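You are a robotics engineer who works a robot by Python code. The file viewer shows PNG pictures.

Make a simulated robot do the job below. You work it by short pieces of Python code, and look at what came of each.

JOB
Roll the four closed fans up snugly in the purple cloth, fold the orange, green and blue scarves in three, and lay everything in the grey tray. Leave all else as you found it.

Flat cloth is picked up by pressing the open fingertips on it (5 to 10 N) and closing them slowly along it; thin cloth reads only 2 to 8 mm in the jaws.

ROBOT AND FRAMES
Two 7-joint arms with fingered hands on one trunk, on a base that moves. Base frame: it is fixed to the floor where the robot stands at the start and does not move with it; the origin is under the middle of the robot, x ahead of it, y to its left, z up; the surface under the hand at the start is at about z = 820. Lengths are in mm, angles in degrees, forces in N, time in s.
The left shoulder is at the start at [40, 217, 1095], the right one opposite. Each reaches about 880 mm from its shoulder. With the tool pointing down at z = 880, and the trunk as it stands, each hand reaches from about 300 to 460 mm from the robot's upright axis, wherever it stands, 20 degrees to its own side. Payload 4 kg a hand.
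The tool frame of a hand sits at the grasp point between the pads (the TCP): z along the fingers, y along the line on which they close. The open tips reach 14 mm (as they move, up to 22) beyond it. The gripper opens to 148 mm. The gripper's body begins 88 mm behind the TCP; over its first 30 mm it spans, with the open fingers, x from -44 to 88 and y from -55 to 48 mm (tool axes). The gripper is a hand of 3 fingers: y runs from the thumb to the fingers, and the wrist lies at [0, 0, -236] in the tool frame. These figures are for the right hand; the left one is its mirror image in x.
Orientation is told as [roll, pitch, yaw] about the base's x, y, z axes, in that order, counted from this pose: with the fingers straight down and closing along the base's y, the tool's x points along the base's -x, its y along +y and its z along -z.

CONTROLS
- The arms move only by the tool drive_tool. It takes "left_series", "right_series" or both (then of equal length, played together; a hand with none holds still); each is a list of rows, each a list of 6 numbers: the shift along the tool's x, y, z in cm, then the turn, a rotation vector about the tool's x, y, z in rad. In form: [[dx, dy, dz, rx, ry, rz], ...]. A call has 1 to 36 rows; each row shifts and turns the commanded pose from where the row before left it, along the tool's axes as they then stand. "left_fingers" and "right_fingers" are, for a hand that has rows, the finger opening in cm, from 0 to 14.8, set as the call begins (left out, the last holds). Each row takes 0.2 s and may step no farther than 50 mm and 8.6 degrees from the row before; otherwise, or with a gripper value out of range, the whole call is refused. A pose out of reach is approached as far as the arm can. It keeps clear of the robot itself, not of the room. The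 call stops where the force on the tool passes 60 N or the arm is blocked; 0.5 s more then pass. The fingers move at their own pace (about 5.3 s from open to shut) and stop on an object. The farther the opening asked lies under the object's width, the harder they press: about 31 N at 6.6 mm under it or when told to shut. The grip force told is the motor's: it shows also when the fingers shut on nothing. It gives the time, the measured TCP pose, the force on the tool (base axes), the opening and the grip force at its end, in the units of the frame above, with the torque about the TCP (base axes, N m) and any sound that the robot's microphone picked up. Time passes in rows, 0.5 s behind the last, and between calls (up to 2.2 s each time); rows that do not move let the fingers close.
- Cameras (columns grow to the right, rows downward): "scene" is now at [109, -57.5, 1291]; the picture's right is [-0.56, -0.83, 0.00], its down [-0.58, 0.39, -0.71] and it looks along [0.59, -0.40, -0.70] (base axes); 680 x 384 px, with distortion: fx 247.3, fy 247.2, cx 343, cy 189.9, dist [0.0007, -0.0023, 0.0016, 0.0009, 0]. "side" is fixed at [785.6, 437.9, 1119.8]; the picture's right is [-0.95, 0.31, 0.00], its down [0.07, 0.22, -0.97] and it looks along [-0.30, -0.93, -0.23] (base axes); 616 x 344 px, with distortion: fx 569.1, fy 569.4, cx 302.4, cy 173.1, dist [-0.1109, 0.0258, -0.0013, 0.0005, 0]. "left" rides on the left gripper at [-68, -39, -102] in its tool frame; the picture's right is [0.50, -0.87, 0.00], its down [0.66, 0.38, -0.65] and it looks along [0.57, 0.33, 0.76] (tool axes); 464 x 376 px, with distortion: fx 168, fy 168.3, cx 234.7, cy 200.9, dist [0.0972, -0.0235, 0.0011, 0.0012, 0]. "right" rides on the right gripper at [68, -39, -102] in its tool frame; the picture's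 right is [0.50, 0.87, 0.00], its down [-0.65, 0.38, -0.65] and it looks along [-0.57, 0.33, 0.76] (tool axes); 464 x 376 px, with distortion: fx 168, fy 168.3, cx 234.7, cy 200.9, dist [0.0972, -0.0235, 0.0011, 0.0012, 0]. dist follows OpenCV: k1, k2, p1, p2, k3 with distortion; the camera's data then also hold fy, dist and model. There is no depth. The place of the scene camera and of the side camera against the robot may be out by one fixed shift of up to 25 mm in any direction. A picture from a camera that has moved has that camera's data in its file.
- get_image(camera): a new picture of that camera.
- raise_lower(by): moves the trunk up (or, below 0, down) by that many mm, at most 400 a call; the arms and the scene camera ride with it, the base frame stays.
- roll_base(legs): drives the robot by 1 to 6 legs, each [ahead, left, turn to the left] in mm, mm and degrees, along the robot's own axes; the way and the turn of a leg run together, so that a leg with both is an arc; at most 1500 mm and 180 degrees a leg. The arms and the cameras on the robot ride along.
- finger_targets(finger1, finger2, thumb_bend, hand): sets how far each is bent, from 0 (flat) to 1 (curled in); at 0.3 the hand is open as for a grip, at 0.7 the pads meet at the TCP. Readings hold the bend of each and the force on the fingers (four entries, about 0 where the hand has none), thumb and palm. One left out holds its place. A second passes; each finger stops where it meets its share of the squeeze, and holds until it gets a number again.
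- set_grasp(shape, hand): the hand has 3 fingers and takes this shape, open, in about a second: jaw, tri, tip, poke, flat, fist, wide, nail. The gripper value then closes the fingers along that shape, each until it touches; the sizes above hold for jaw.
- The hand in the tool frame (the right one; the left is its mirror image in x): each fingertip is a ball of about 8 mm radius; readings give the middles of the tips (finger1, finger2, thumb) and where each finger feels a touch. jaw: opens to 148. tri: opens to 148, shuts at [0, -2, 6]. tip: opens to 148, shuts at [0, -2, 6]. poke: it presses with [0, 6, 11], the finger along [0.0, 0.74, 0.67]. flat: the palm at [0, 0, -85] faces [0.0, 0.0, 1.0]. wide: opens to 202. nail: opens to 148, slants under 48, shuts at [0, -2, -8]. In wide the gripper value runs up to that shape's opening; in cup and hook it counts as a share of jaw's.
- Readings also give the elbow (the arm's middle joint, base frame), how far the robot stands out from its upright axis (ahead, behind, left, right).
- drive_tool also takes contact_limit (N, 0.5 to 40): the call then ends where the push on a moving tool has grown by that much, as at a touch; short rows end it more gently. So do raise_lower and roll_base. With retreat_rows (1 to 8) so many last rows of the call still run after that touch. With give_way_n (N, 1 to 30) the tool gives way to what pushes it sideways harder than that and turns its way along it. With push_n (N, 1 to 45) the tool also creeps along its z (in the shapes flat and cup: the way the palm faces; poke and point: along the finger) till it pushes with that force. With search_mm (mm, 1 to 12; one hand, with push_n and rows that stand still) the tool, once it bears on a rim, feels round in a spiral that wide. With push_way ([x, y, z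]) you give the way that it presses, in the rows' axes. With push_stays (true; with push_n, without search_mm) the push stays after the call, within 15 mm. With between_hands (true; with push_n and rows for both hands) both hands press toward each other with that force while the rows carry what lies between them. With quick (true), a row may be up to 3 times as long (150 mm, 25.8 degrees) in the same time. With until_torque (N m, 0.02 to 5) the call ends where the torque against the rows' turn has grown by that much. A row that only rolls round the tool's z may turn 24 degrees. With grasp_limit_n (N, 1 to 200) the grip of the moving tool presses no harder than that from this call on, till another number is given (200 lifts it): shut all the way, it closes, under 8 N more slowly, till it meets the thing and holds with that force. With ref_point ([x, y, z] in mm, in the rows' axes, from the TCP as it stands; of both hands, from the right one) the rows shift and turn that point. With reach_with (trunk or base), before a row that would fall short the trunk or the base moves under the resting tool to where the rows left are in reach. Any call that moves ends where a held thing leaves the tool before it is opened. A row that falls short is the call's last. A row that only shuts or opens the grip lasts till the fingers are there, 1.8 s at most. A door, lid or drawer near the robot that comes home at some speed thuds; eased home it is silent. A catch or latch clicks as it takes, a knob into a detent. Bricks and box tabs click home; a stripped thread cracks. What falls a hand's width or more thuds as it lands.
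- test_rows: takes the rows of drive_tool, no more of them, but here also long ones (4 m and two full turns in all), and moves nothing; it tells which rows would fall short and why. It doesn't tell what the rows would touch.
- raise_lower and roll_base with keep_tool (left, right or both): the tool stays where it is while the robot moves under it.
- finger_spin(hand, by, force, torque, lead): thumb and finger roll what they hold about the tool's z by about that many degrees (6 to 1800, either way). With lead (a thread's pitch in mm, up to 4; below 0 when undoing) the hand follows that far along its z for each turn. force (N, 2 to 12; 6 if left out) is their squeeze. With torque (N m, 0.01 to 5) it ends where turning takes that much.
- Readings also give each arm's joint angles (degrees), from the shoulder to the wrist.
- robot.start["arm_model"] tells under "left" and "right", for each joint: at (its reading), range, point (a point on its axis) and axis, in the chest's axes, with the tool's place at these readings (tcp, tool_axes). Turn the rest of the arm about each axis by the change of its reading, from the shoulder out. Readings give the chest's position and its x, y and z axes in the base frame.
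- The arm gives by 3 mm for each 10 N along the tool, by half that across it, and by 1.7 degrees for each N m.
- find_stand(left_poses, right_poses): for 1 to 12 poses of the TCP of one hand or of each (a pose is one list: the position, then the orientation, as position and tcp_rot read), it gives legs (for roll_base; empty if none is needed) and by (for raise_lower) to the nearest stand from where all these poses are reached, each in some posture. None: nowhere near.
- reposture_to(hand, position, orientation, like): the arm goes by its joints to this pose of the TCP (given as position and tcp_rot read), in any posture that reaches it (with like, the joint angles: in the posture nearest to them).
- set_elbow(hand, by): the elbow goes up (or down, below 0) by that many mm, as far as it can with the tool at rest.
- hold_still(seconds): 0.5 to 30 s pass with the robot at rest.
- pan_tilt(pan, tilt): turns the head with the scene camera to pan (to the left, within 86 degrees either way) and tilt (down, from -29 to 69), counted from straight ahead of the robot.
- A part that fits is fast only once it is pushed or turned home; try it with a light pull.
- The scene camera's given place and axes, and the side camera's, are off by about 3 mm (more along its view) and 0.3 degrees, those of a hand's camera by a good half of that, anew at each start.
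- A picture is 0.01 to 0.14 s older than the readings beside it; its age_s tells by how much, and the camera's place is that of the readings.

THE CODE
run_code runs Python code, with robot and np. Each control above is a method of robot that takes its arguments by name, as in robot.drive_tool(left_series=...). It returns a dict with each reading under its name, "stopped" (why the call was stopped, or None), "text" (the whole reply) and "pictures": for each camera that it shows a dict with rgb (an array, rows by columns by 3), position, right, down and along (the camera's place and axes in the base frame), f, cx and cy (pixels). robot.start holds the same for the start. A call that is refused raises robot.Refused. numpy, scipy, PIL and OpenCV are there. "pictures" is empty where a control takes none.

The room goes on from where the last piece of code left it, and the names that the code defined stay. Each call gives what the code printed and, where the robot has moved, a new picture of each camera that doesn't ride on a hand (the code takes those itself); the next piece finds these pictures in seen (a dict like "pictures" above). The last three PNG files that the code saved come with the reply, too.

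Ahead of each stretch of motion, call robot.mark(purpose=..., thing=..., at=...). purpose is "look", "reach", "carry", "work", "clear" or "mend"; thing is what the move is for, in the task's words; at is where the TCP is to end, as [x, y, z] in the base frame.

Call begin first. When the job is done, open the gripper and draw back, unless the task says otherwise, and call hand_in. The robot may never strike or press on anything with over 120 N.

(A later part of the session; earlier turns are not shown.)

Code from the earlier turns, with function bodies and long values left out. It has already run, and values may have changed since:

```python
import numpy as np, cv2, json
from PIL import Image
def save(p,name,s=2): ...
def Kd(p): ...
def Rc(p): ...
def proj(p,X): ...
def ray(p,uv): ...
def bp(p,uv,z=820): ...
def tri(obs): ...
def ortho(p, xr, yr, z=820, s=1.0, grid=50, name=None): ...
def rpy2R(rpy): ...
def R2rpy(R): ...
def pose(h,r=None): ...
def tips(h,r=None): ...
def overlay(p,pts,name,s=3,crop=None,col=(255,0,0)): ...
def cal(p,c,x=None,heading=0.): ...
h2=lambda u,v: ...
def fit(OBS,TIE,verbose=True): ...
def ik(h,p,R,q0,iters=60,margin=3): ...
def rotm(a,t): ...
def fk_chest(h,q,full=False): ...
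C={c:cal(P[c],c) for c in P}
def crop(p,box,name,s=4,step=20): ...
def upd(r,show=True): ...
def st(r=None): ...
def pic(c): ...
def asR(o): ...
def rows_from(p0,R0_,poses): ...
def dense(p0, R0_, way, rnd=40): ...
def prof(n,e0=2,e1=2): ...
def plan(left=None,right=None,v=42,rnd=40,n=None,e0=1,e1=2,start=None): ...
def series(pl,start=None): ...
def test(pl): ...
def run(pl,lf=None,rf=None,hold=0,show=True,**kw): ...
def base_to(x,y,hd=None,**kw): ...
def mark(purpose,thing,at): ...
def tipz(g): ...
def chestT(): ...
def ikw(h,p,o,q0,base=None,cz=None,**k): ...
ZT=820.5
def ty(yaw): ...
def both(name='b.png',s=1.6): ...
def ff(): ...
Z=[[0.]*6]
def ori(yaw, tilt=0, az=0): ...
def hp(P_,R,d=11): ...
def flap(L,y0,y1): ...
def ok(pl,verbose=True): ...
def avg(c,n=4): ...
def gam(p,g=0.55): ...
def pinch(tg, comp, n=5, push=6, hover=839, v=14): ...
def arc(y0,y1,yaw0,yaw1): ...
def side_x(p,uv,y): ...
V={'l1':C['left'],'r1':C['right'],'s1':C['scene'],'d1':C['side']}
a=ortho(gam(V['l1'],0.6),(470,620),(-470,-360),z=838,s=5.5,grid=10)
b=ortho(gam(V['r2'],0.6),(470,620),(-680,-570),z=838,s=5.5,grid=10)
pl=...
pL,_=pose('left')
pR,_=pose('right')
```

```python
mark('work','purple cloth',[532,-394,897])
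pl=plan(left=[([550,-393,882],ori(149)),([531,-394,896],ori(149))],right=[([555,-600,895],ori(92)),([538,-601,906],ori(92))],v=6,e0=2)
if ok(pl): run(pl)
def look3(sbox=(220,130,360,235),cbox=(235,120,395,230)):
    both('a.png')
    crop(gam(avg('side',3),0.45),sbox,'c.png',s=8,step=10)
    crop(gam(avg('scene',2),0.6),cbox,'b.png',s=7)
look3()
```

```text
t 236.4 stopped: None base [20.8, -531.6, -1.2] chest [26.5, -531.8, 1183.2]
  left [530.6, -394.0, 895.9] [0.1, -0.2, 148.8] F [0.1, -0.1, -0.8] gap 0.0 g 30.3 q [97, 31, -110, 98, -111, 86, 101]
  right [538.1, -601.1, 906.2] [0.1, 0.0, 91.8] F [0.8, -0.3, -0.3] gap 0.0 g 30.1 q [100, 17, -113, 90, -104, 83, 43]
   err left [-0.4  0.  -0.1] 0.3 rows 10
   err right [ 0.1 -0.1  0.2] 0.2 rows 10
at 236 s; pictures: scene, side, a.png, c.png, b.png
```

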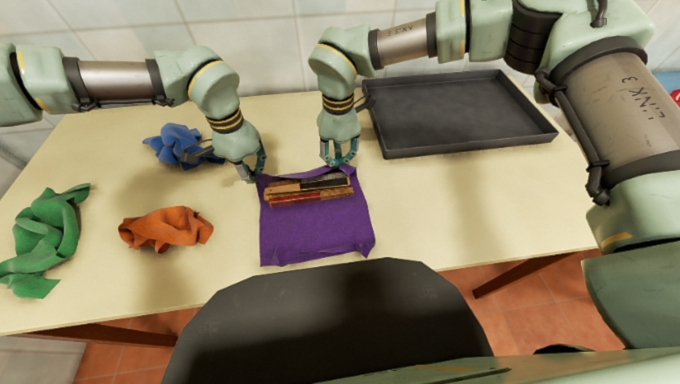

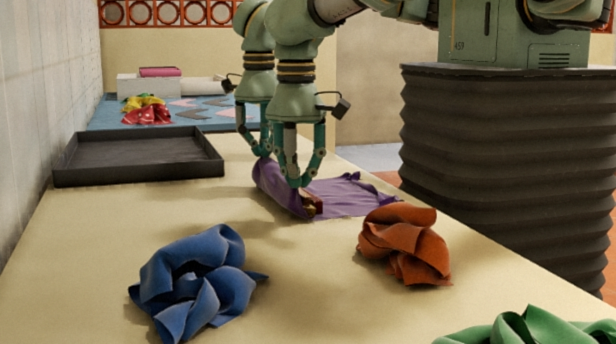

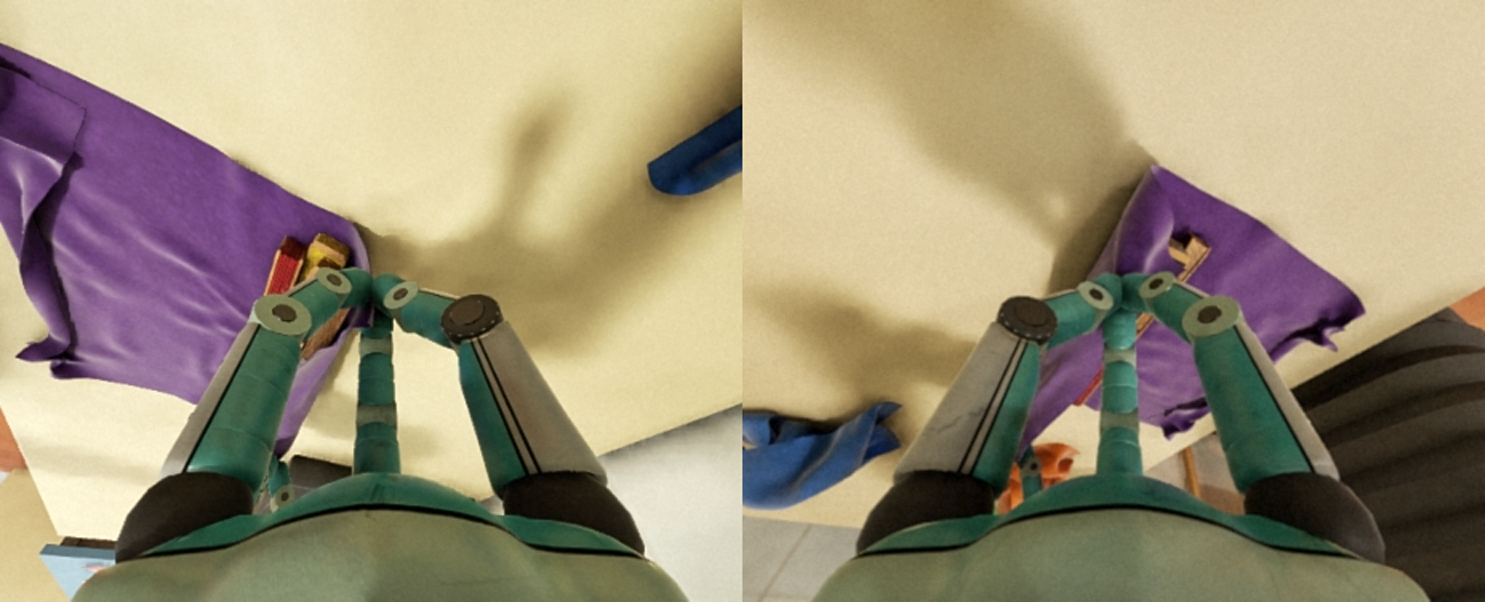

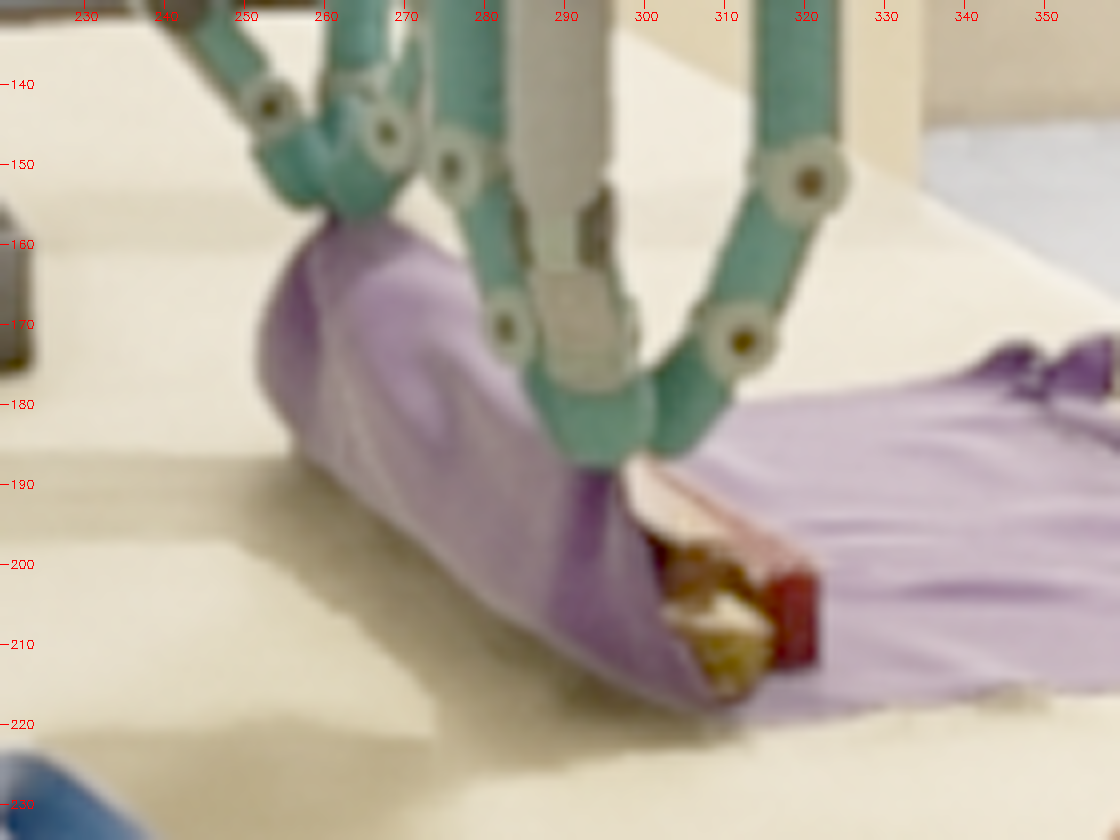

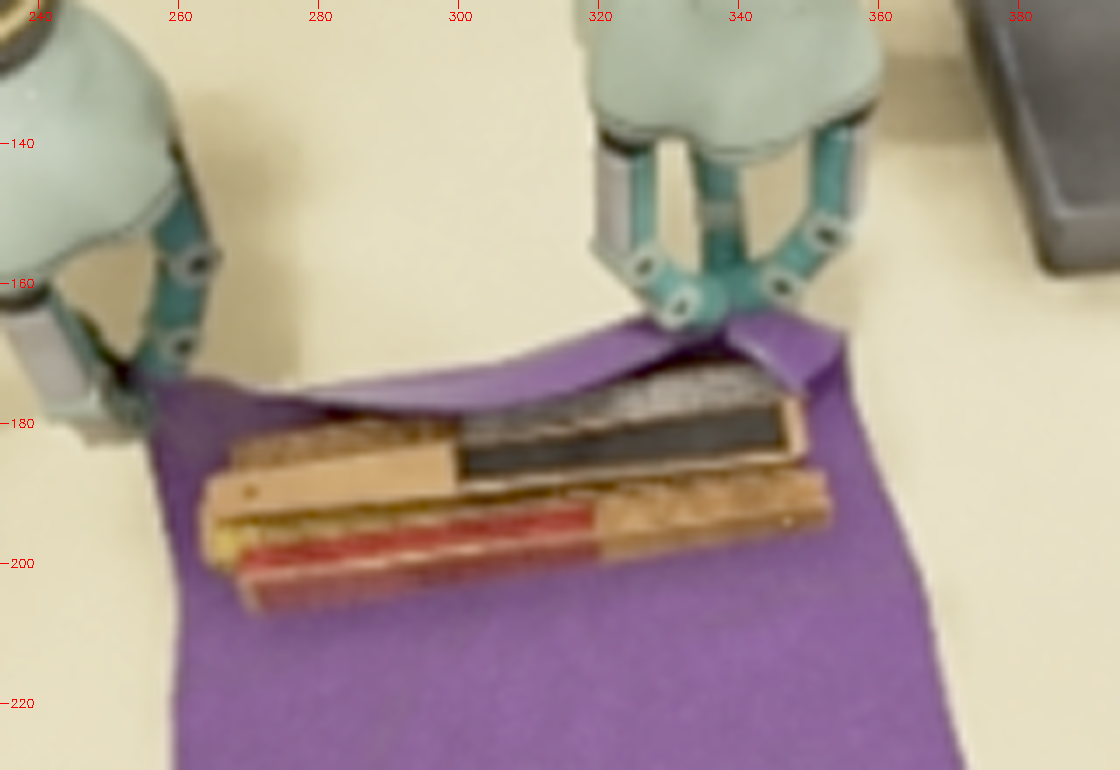

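```python
mark('work','purple cloth',[480,-386,897])
pl=plan(left=[([505,-388,901],ori(149)),([480,-386,897],ori(149))],right=[([510,-602,909],ori(92)),([482,-602,903],ori(92))],v=7,e0=2)
if ok(pl): run(pl)
look3(sbox=(240,130,380,235))
```

```text
t 238.8 stopped: None base [20.8, -531.6, -1.2] chest [26.1, -531.8, 1183.2]
  left [480.2, -386.4, 896.5] [0.0, 0.3, 148.8] F [0.6, -1.0, -0.6] gap 0.0 g 30.1 q [99, 35, -111, 112, -115, 85, 111]
  right [482.4, -602.1, 903.3] [0.0, -0.5, 92.2] F [1.5, 0.8, -0.1] gap 0.0 g 29.5 q [101, 20, -113, 104, -108, 81, 55]
   err left [ 0.2 -0.4 -0.5] 0.4 rows 10
   err right [ 0.4 -0.1  0.3] 0.5 rows 10
at 239 s; pictures: scene, side, a.png, c.png, b.png
```

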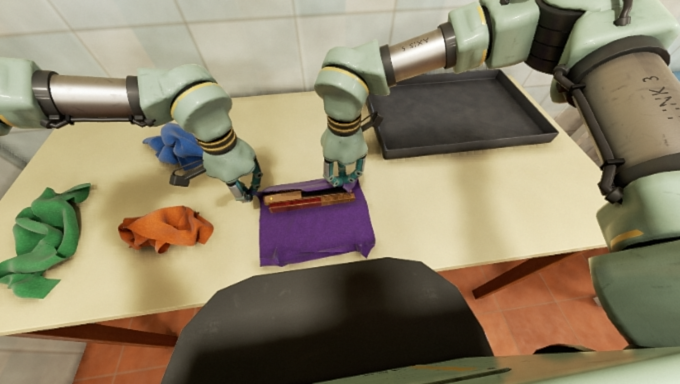

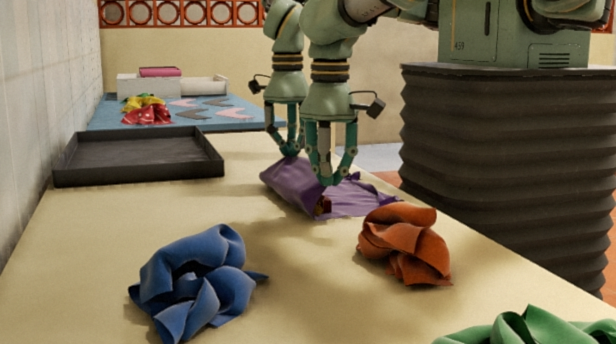

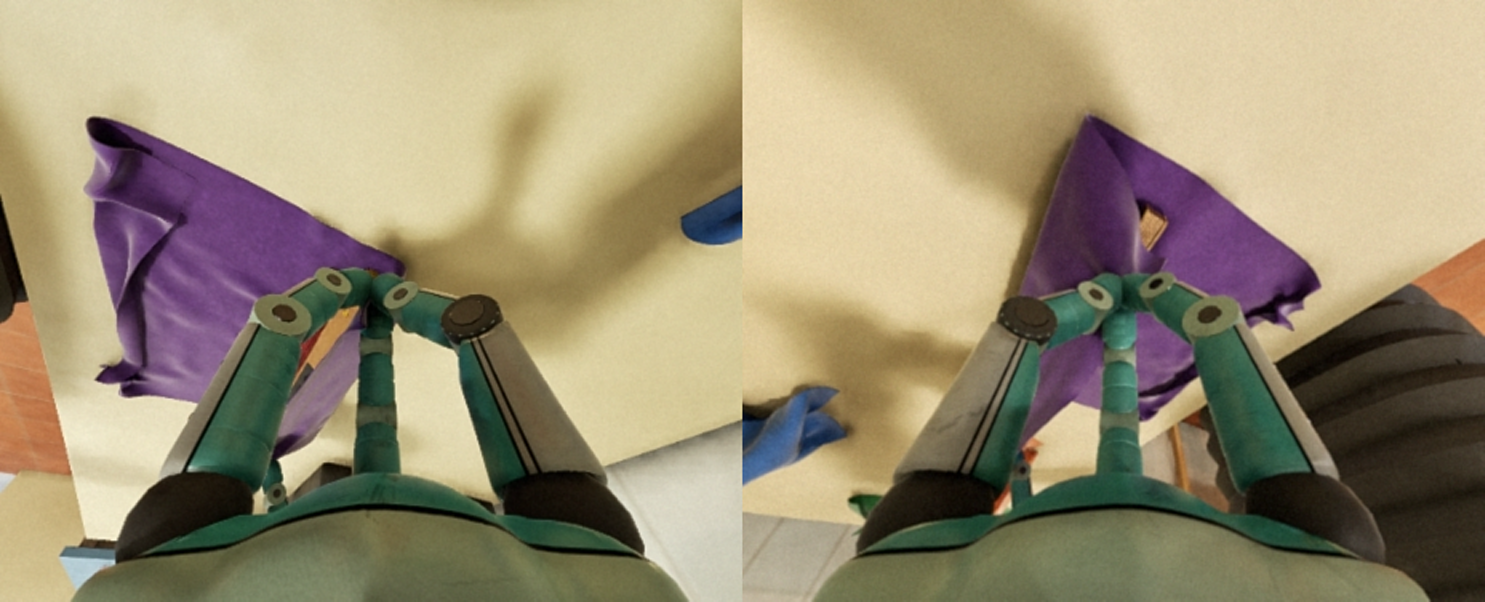

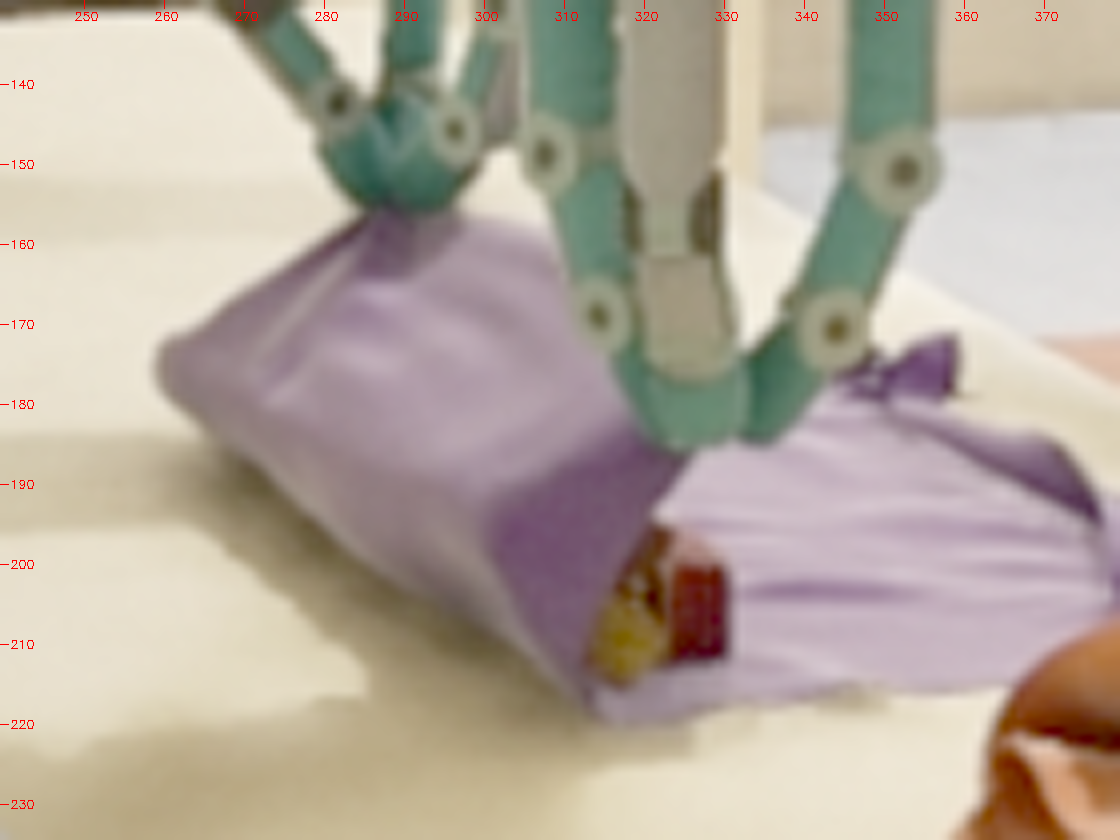

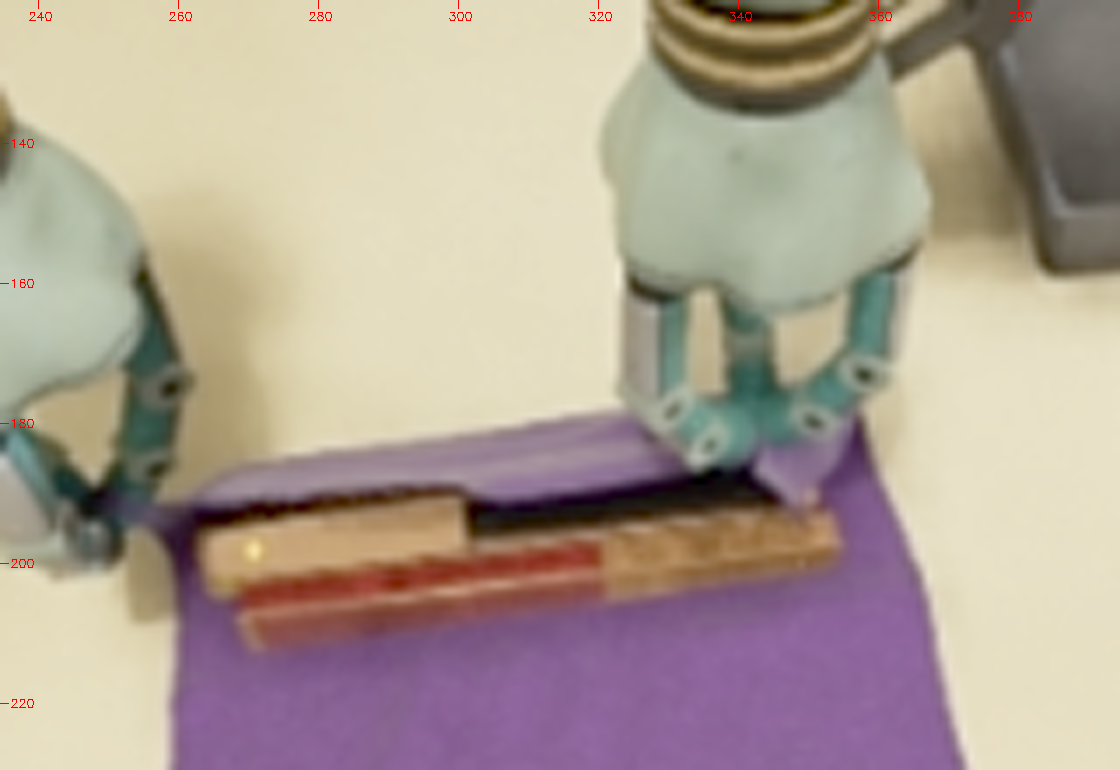

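```python
mark('work','purple cloth',[437,-387,860])
pl=plan(left=[([458,-386,889],ori(149)),([443,-387,875],ori(149)),([438,-387,860],ori(149))],right=[([458,-602,894],ori(92)),([442,-602,880],ori(92)),([437,-602,864],ori(92))],v=7,e0=2,rnd=10)
if ok(pl): run(pl)
look3(sbox=(250,130,390,235),cbox=(225,140,395,270))
```

```text
t 242.0 stopped: None base [20.8, -531.6, -1.2] chest [25.9, -531.8, 1183.2]
  left [437.9, -386.8, 860.6] [-0.4, 0.1, 149.3] F [0.4, -1.2, 0.4] gap 0.0 g 29.9 q [94, 36, -113, 119, -122, 84, 121]
  right [436.9, -602.5, 863.7] [-0.3, 0.1, 92.2] F [1.2, 0.9, 0.4] gap 0.0 g 30.3 q [97, 20, -115, 113, -116, 79, 67]
   err left [-0.1  0.2  0.6] 0.5 rows 11
   err right [-0.1 -0.5 -0.3] 0.4 rows 11
at 242 s; pictures: scene, side, a.png, c.png, b.png
```

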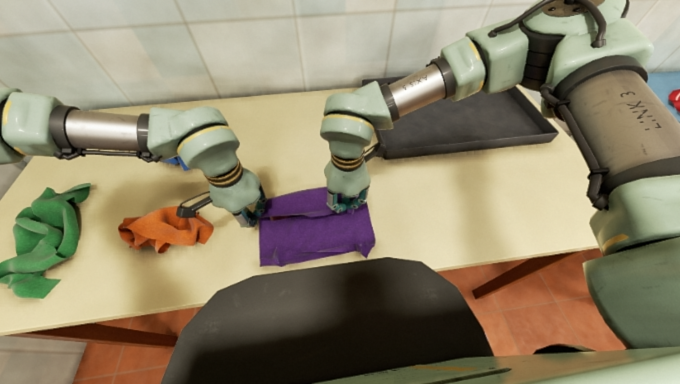

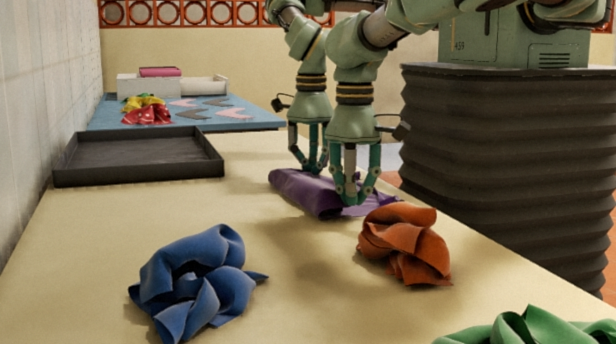

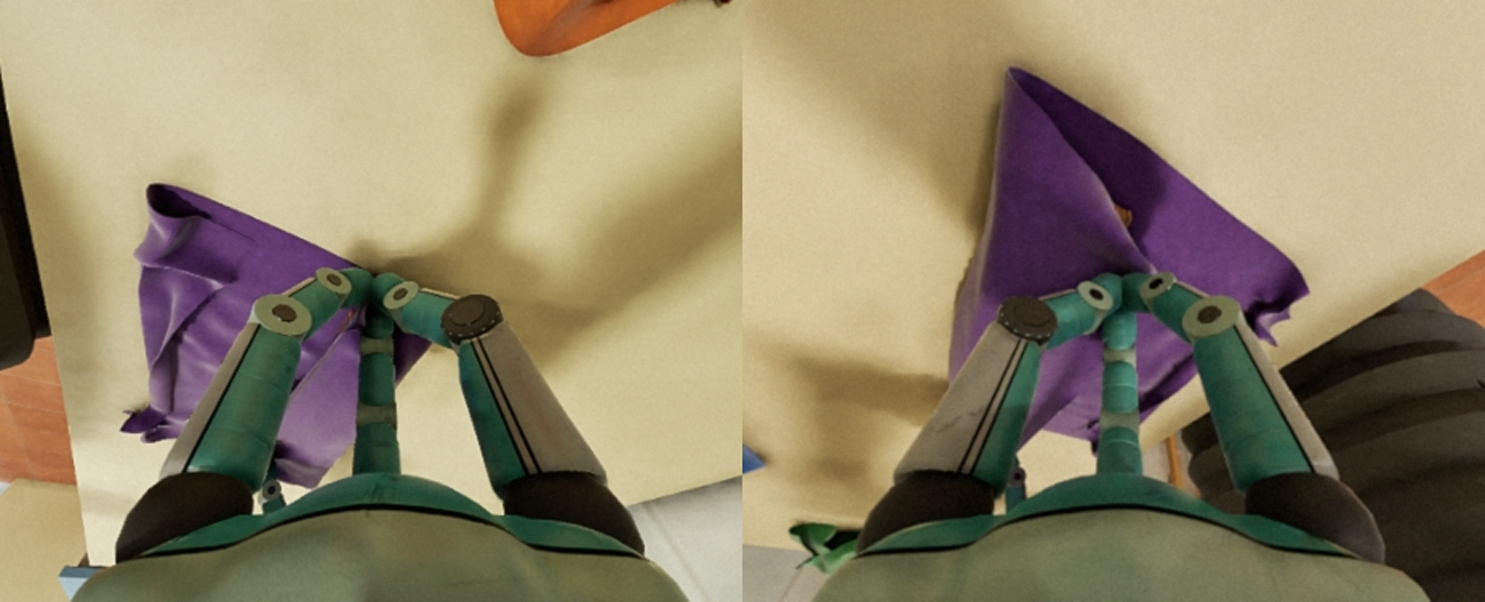

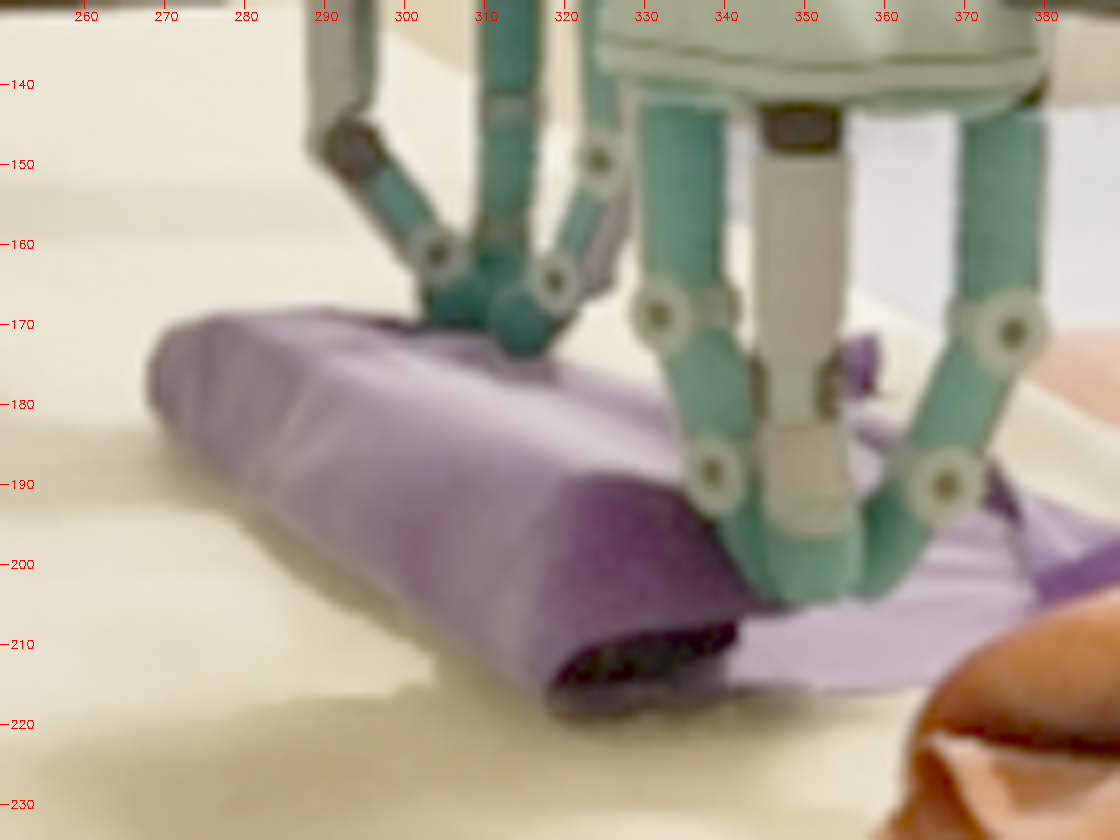

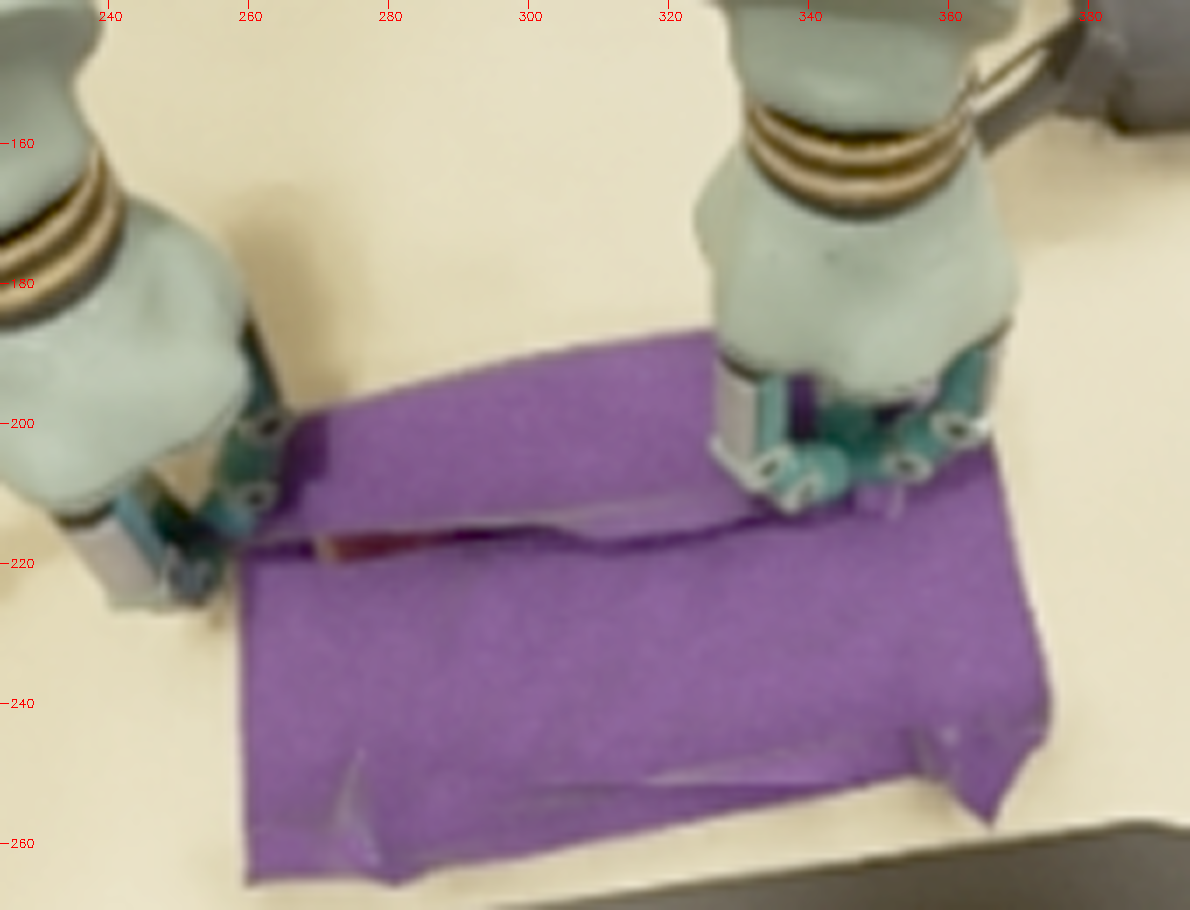

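```python
mark('work','purple cloth',[430,-388,842])
pl=plan(left=[([432,-388,852],ori(149)),([431,-388,841],ori(149))],right=[([428,-602,856],ori(92,8)),([424,-602,845],ori(92,14))],v=7,e0=2,rnd=10)
if ok(pl): run(pl)
crop(gam(avg('side',3),0.45),(250,130,390,235),'a.png',s=8,step=10)
mark('clear','purple cloth',[400,-380,915])
pL,RL=pose('left');pR,RR=pose('right')
run(plan(left=[(pL+[-2,2,1],None)],right=[(pR+[-5,0,1],None)],n=2),lf=16,rf=16,hold=2,show=False)
pl=plan(left=[(pL+[-8,8,40],None),([385,-350,905],ori(149))],right=[(pR+[-14,0,40],None),([385,-690,905],ori(40))],v=30,rnd=20,e0=2)
if ok(pl): run(pl,lf=40,rf=40)
avg('scene',3);both('b.png')
ortho(gam(C['scene'],0.6),(270,580),(-720,-340),z=ZT+5,s=3,grid=20,name='a.png')
crop(gam(avg('side',3),0.45),(250,130,390,235),'c.png',s=8,step=10)
```

```text
t 245.2 stopped: None base [20.8, -531.6, -1.2] chest [25.6, -531.6, 1182.4]
  left [431.3, -388.0, 840.6] [0.1, 0.2, 148.9] F [0.2, -0.7, 0.9] gap 0.0 g 29.8 q [92, 36, -115, 120, -124, 81, 122]
  right [424.1, -602.6, 845.2] [-13.8, 0.6, 92.0] F [0.9, 1.6, 1.5] gap 0.0 g 29.9 q [96, 18, -120, 125, -140, 81, 88]
   err left [ 0.3  0.  -0.4] 0.2 rows 13
   err right [ 0.1 -0.6  0.2] 0.2 rows 13
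t 249.9 stopped: None base [20.8, -531.6, -1.2] chest [25.2, -532.1, 1184.0]
  left [385.6, -350.6, 905.1] [0.3, -0.3, 148.9] F [0.4, 0.2, 0.0] gap 40.1 g 0.0 q [100, 45, -113, 133, -120, 87, 122]
  right [384.2, -690.3, 905.0] [-0.1, -0.2, 40.0] F [0.7, 0.4, 0.0] gap 40.3 g 0.0 q [97, 38, -108, 131, -122, 91, 114]
   err left [ 0.6 -0.6  0.1] 0.4 rows 13
   err right [-0.8 -0.3  0. ] 0.2 rows 13
at 250 s; pictures: scene, side, b.png, a.png, c.png
```

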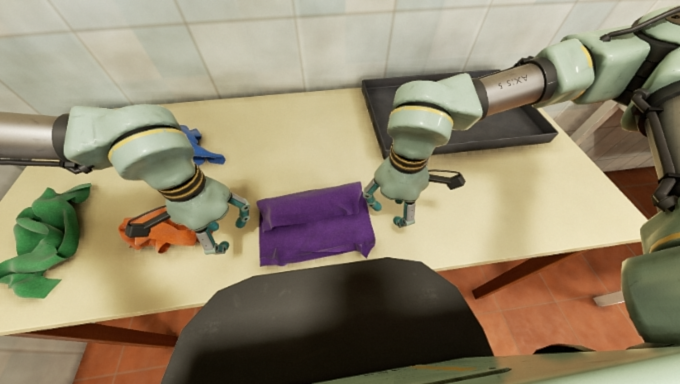

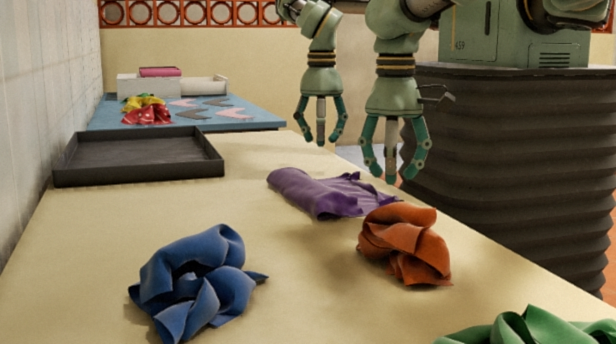

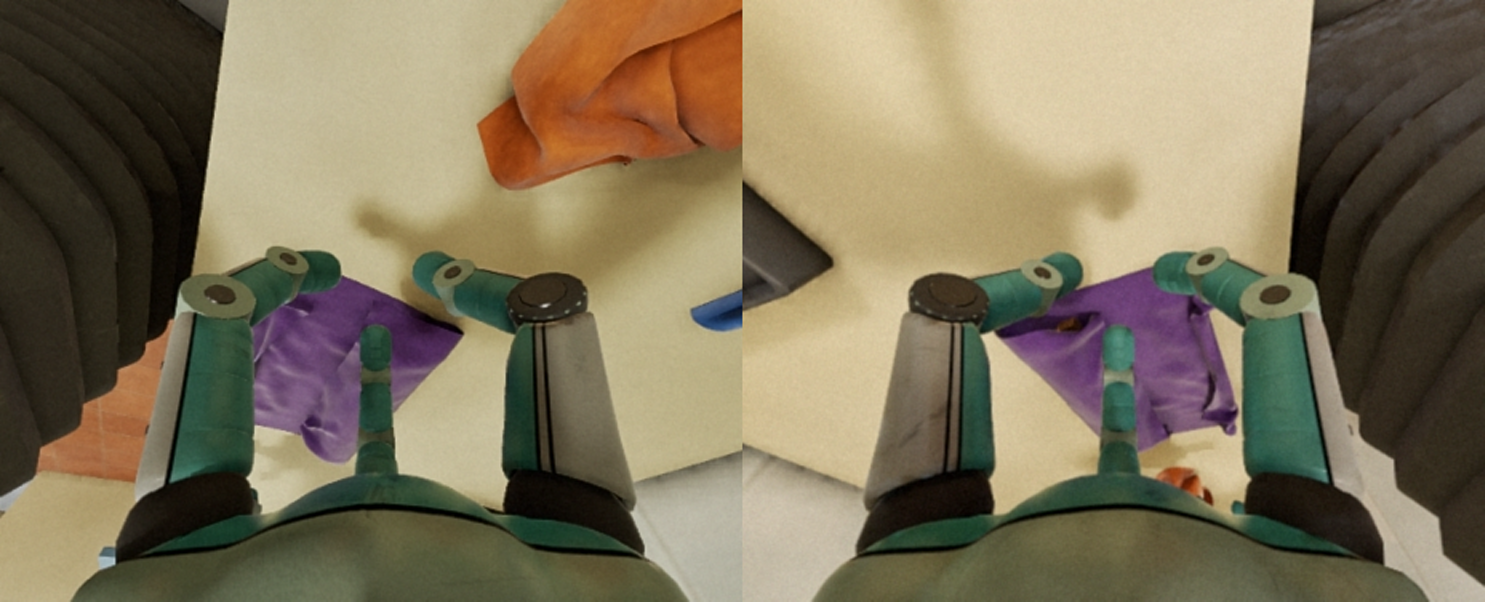

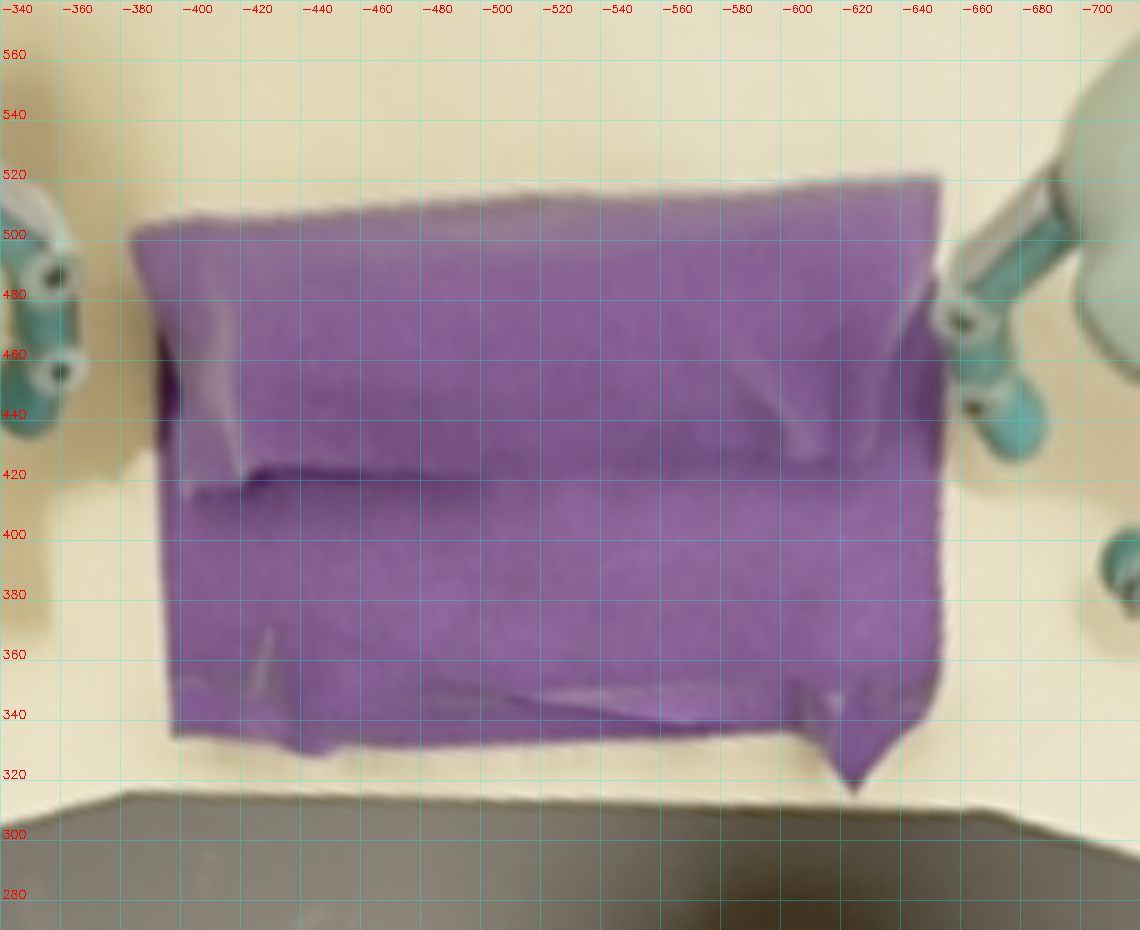

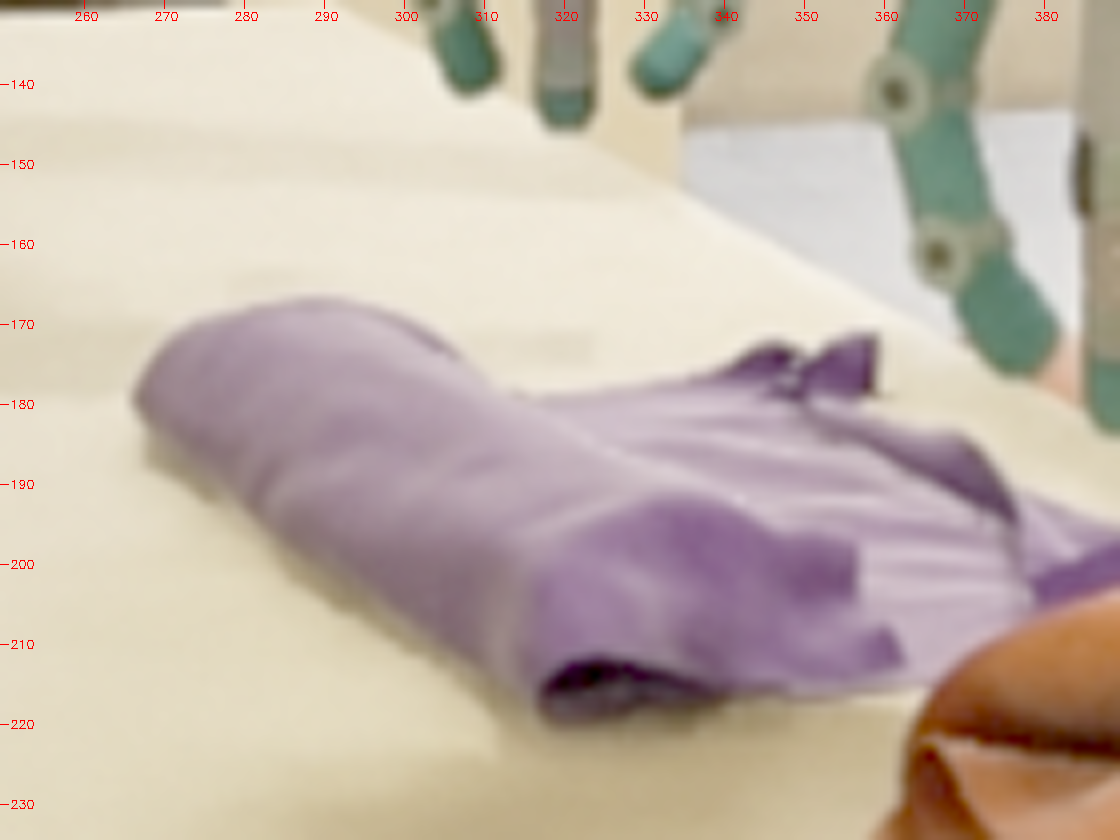

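```python
V={'l1':C['left'],'r1':C['right'],'s1':C['scene'],'d1':C['side']}
mark('reach','purple cloth',[352,-400,885])
pl=plan(left=[([345,-405,888],ori(149))],right=[([330,-640,890],ori(30))],v=25)
if ok(pl): run(pl,show=False)
V['l2']=avg('left',3);V['r2']=avg('right',3);V['d2']=avg('side',3)
a=crop(gam(V['l2'],0.55),(170,110,320,300),None,s=5,step=10);b=crop(gam(V['r2'],0.55),(150,110,300,300),None,s=5,step=10)
Image.fromarray(np.hstack([a,b])).save('a.png')
a=crop(gam(V['l1'],0.55),(140,160,240,300),None,s=7,step=10);b=crop(gam(V['r1'],0.55),(230,160,330,300),None,s=7,step=10)
Image.fromarray(np.hstack([a,b])).save('b.png')
crop(gam(V['d1'],0.5),(325,160,425,225),'c.png',s=12,step=10)
```

```text
at 252 s; pictures: scene, side, a.png, b.png, c.png
```

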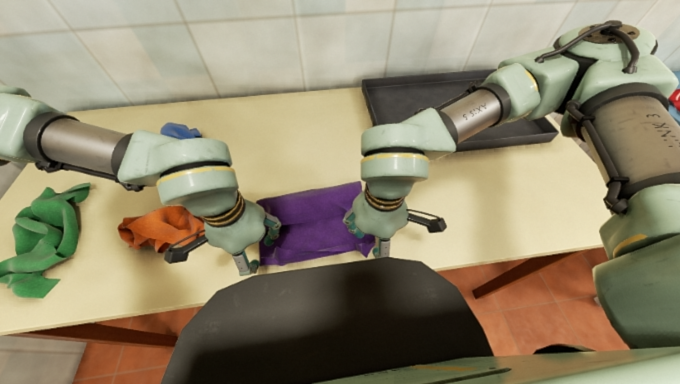

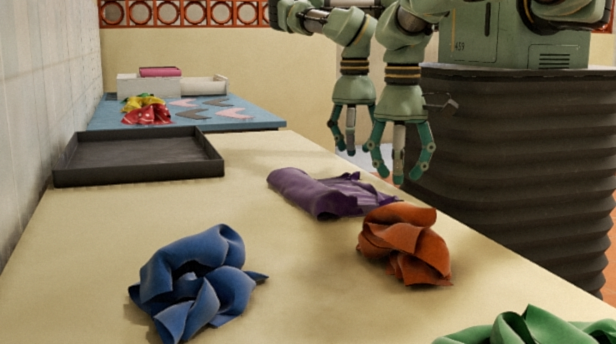

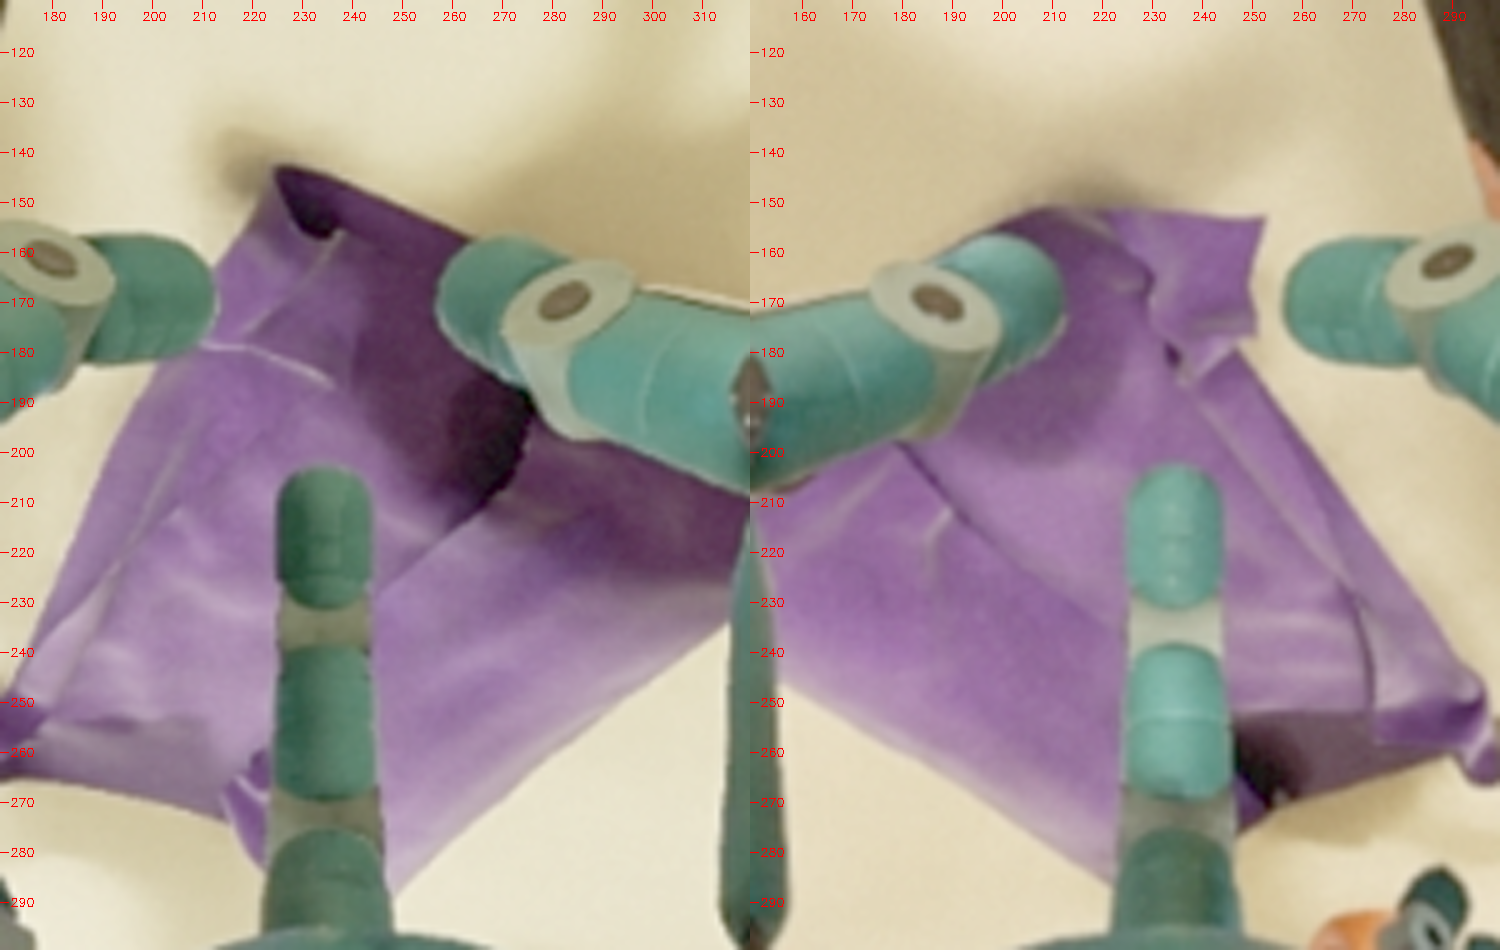

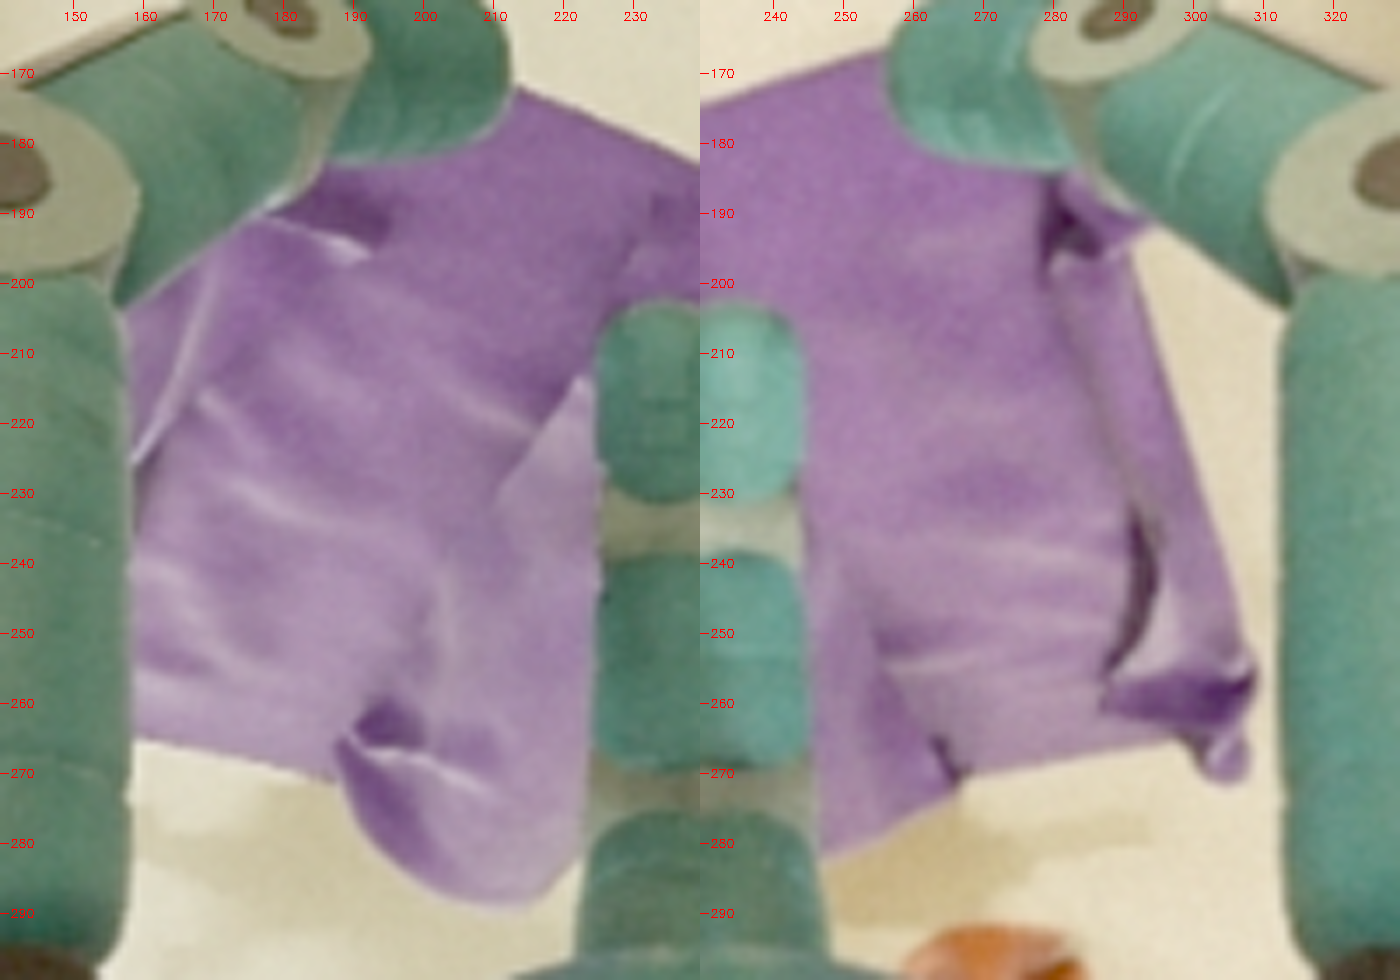

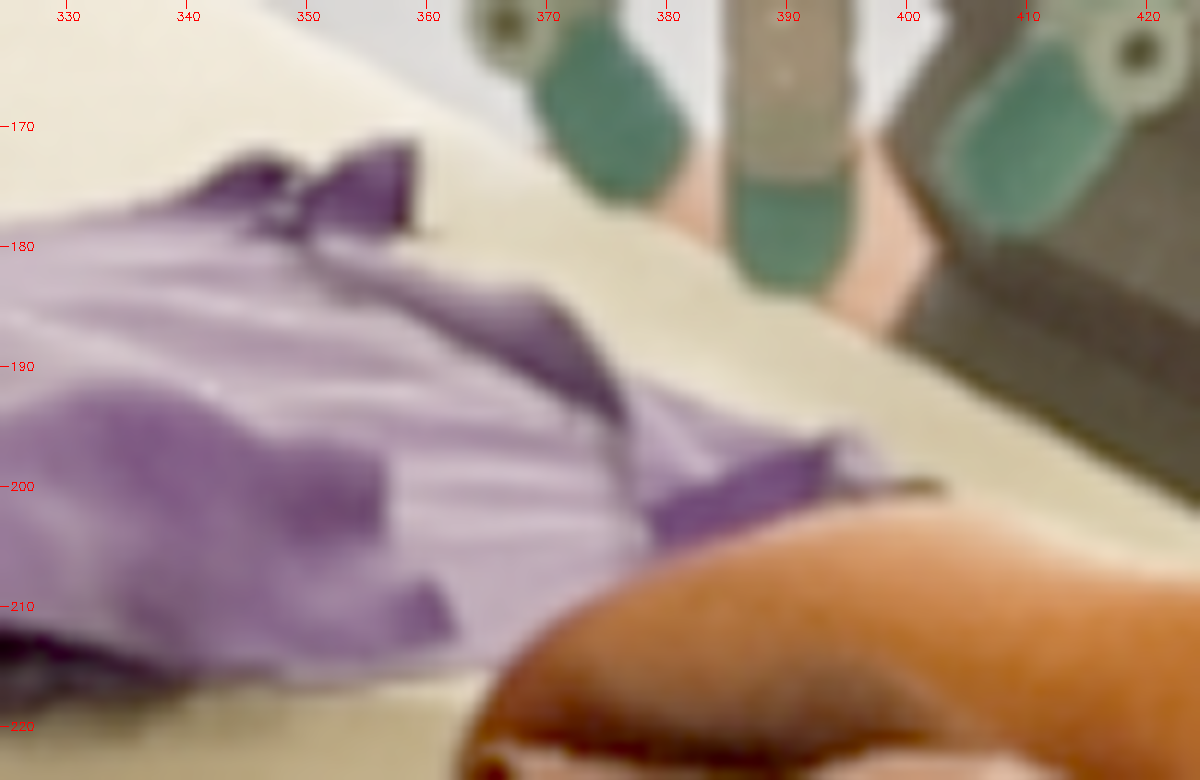

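```python
st()
print(V.keys())
```

```text
t 251.6 stopped: None base [20.8, -531.6, -1.2] chest [25.2, -532.1, 1182.1]
  left [345.1, -405.0, 888.0] [-0.4, -0.1, 149.0] F [0.5, 0.6, 0.4] gap 40.1 g 0.0 q [96, 34, -111, 139, -127, 89, 139]
  right [330.3, -640.1, 890.8] [0.0, 0.1, 29.9] F [1.0, -0.5, 0.3] gap 40.3 g 0.0 q [91, 29, -104, 138, -129, 96, 140]
dict_keys(['l1', 'r1', 's1', 'd1', 'l2', 'r2', 'd2'])
at 252 s; pictures: none, as the robot has not moved
```

```python
look3()
```

```text
at 252 s; pictures: a.png, c.png, b.png
```

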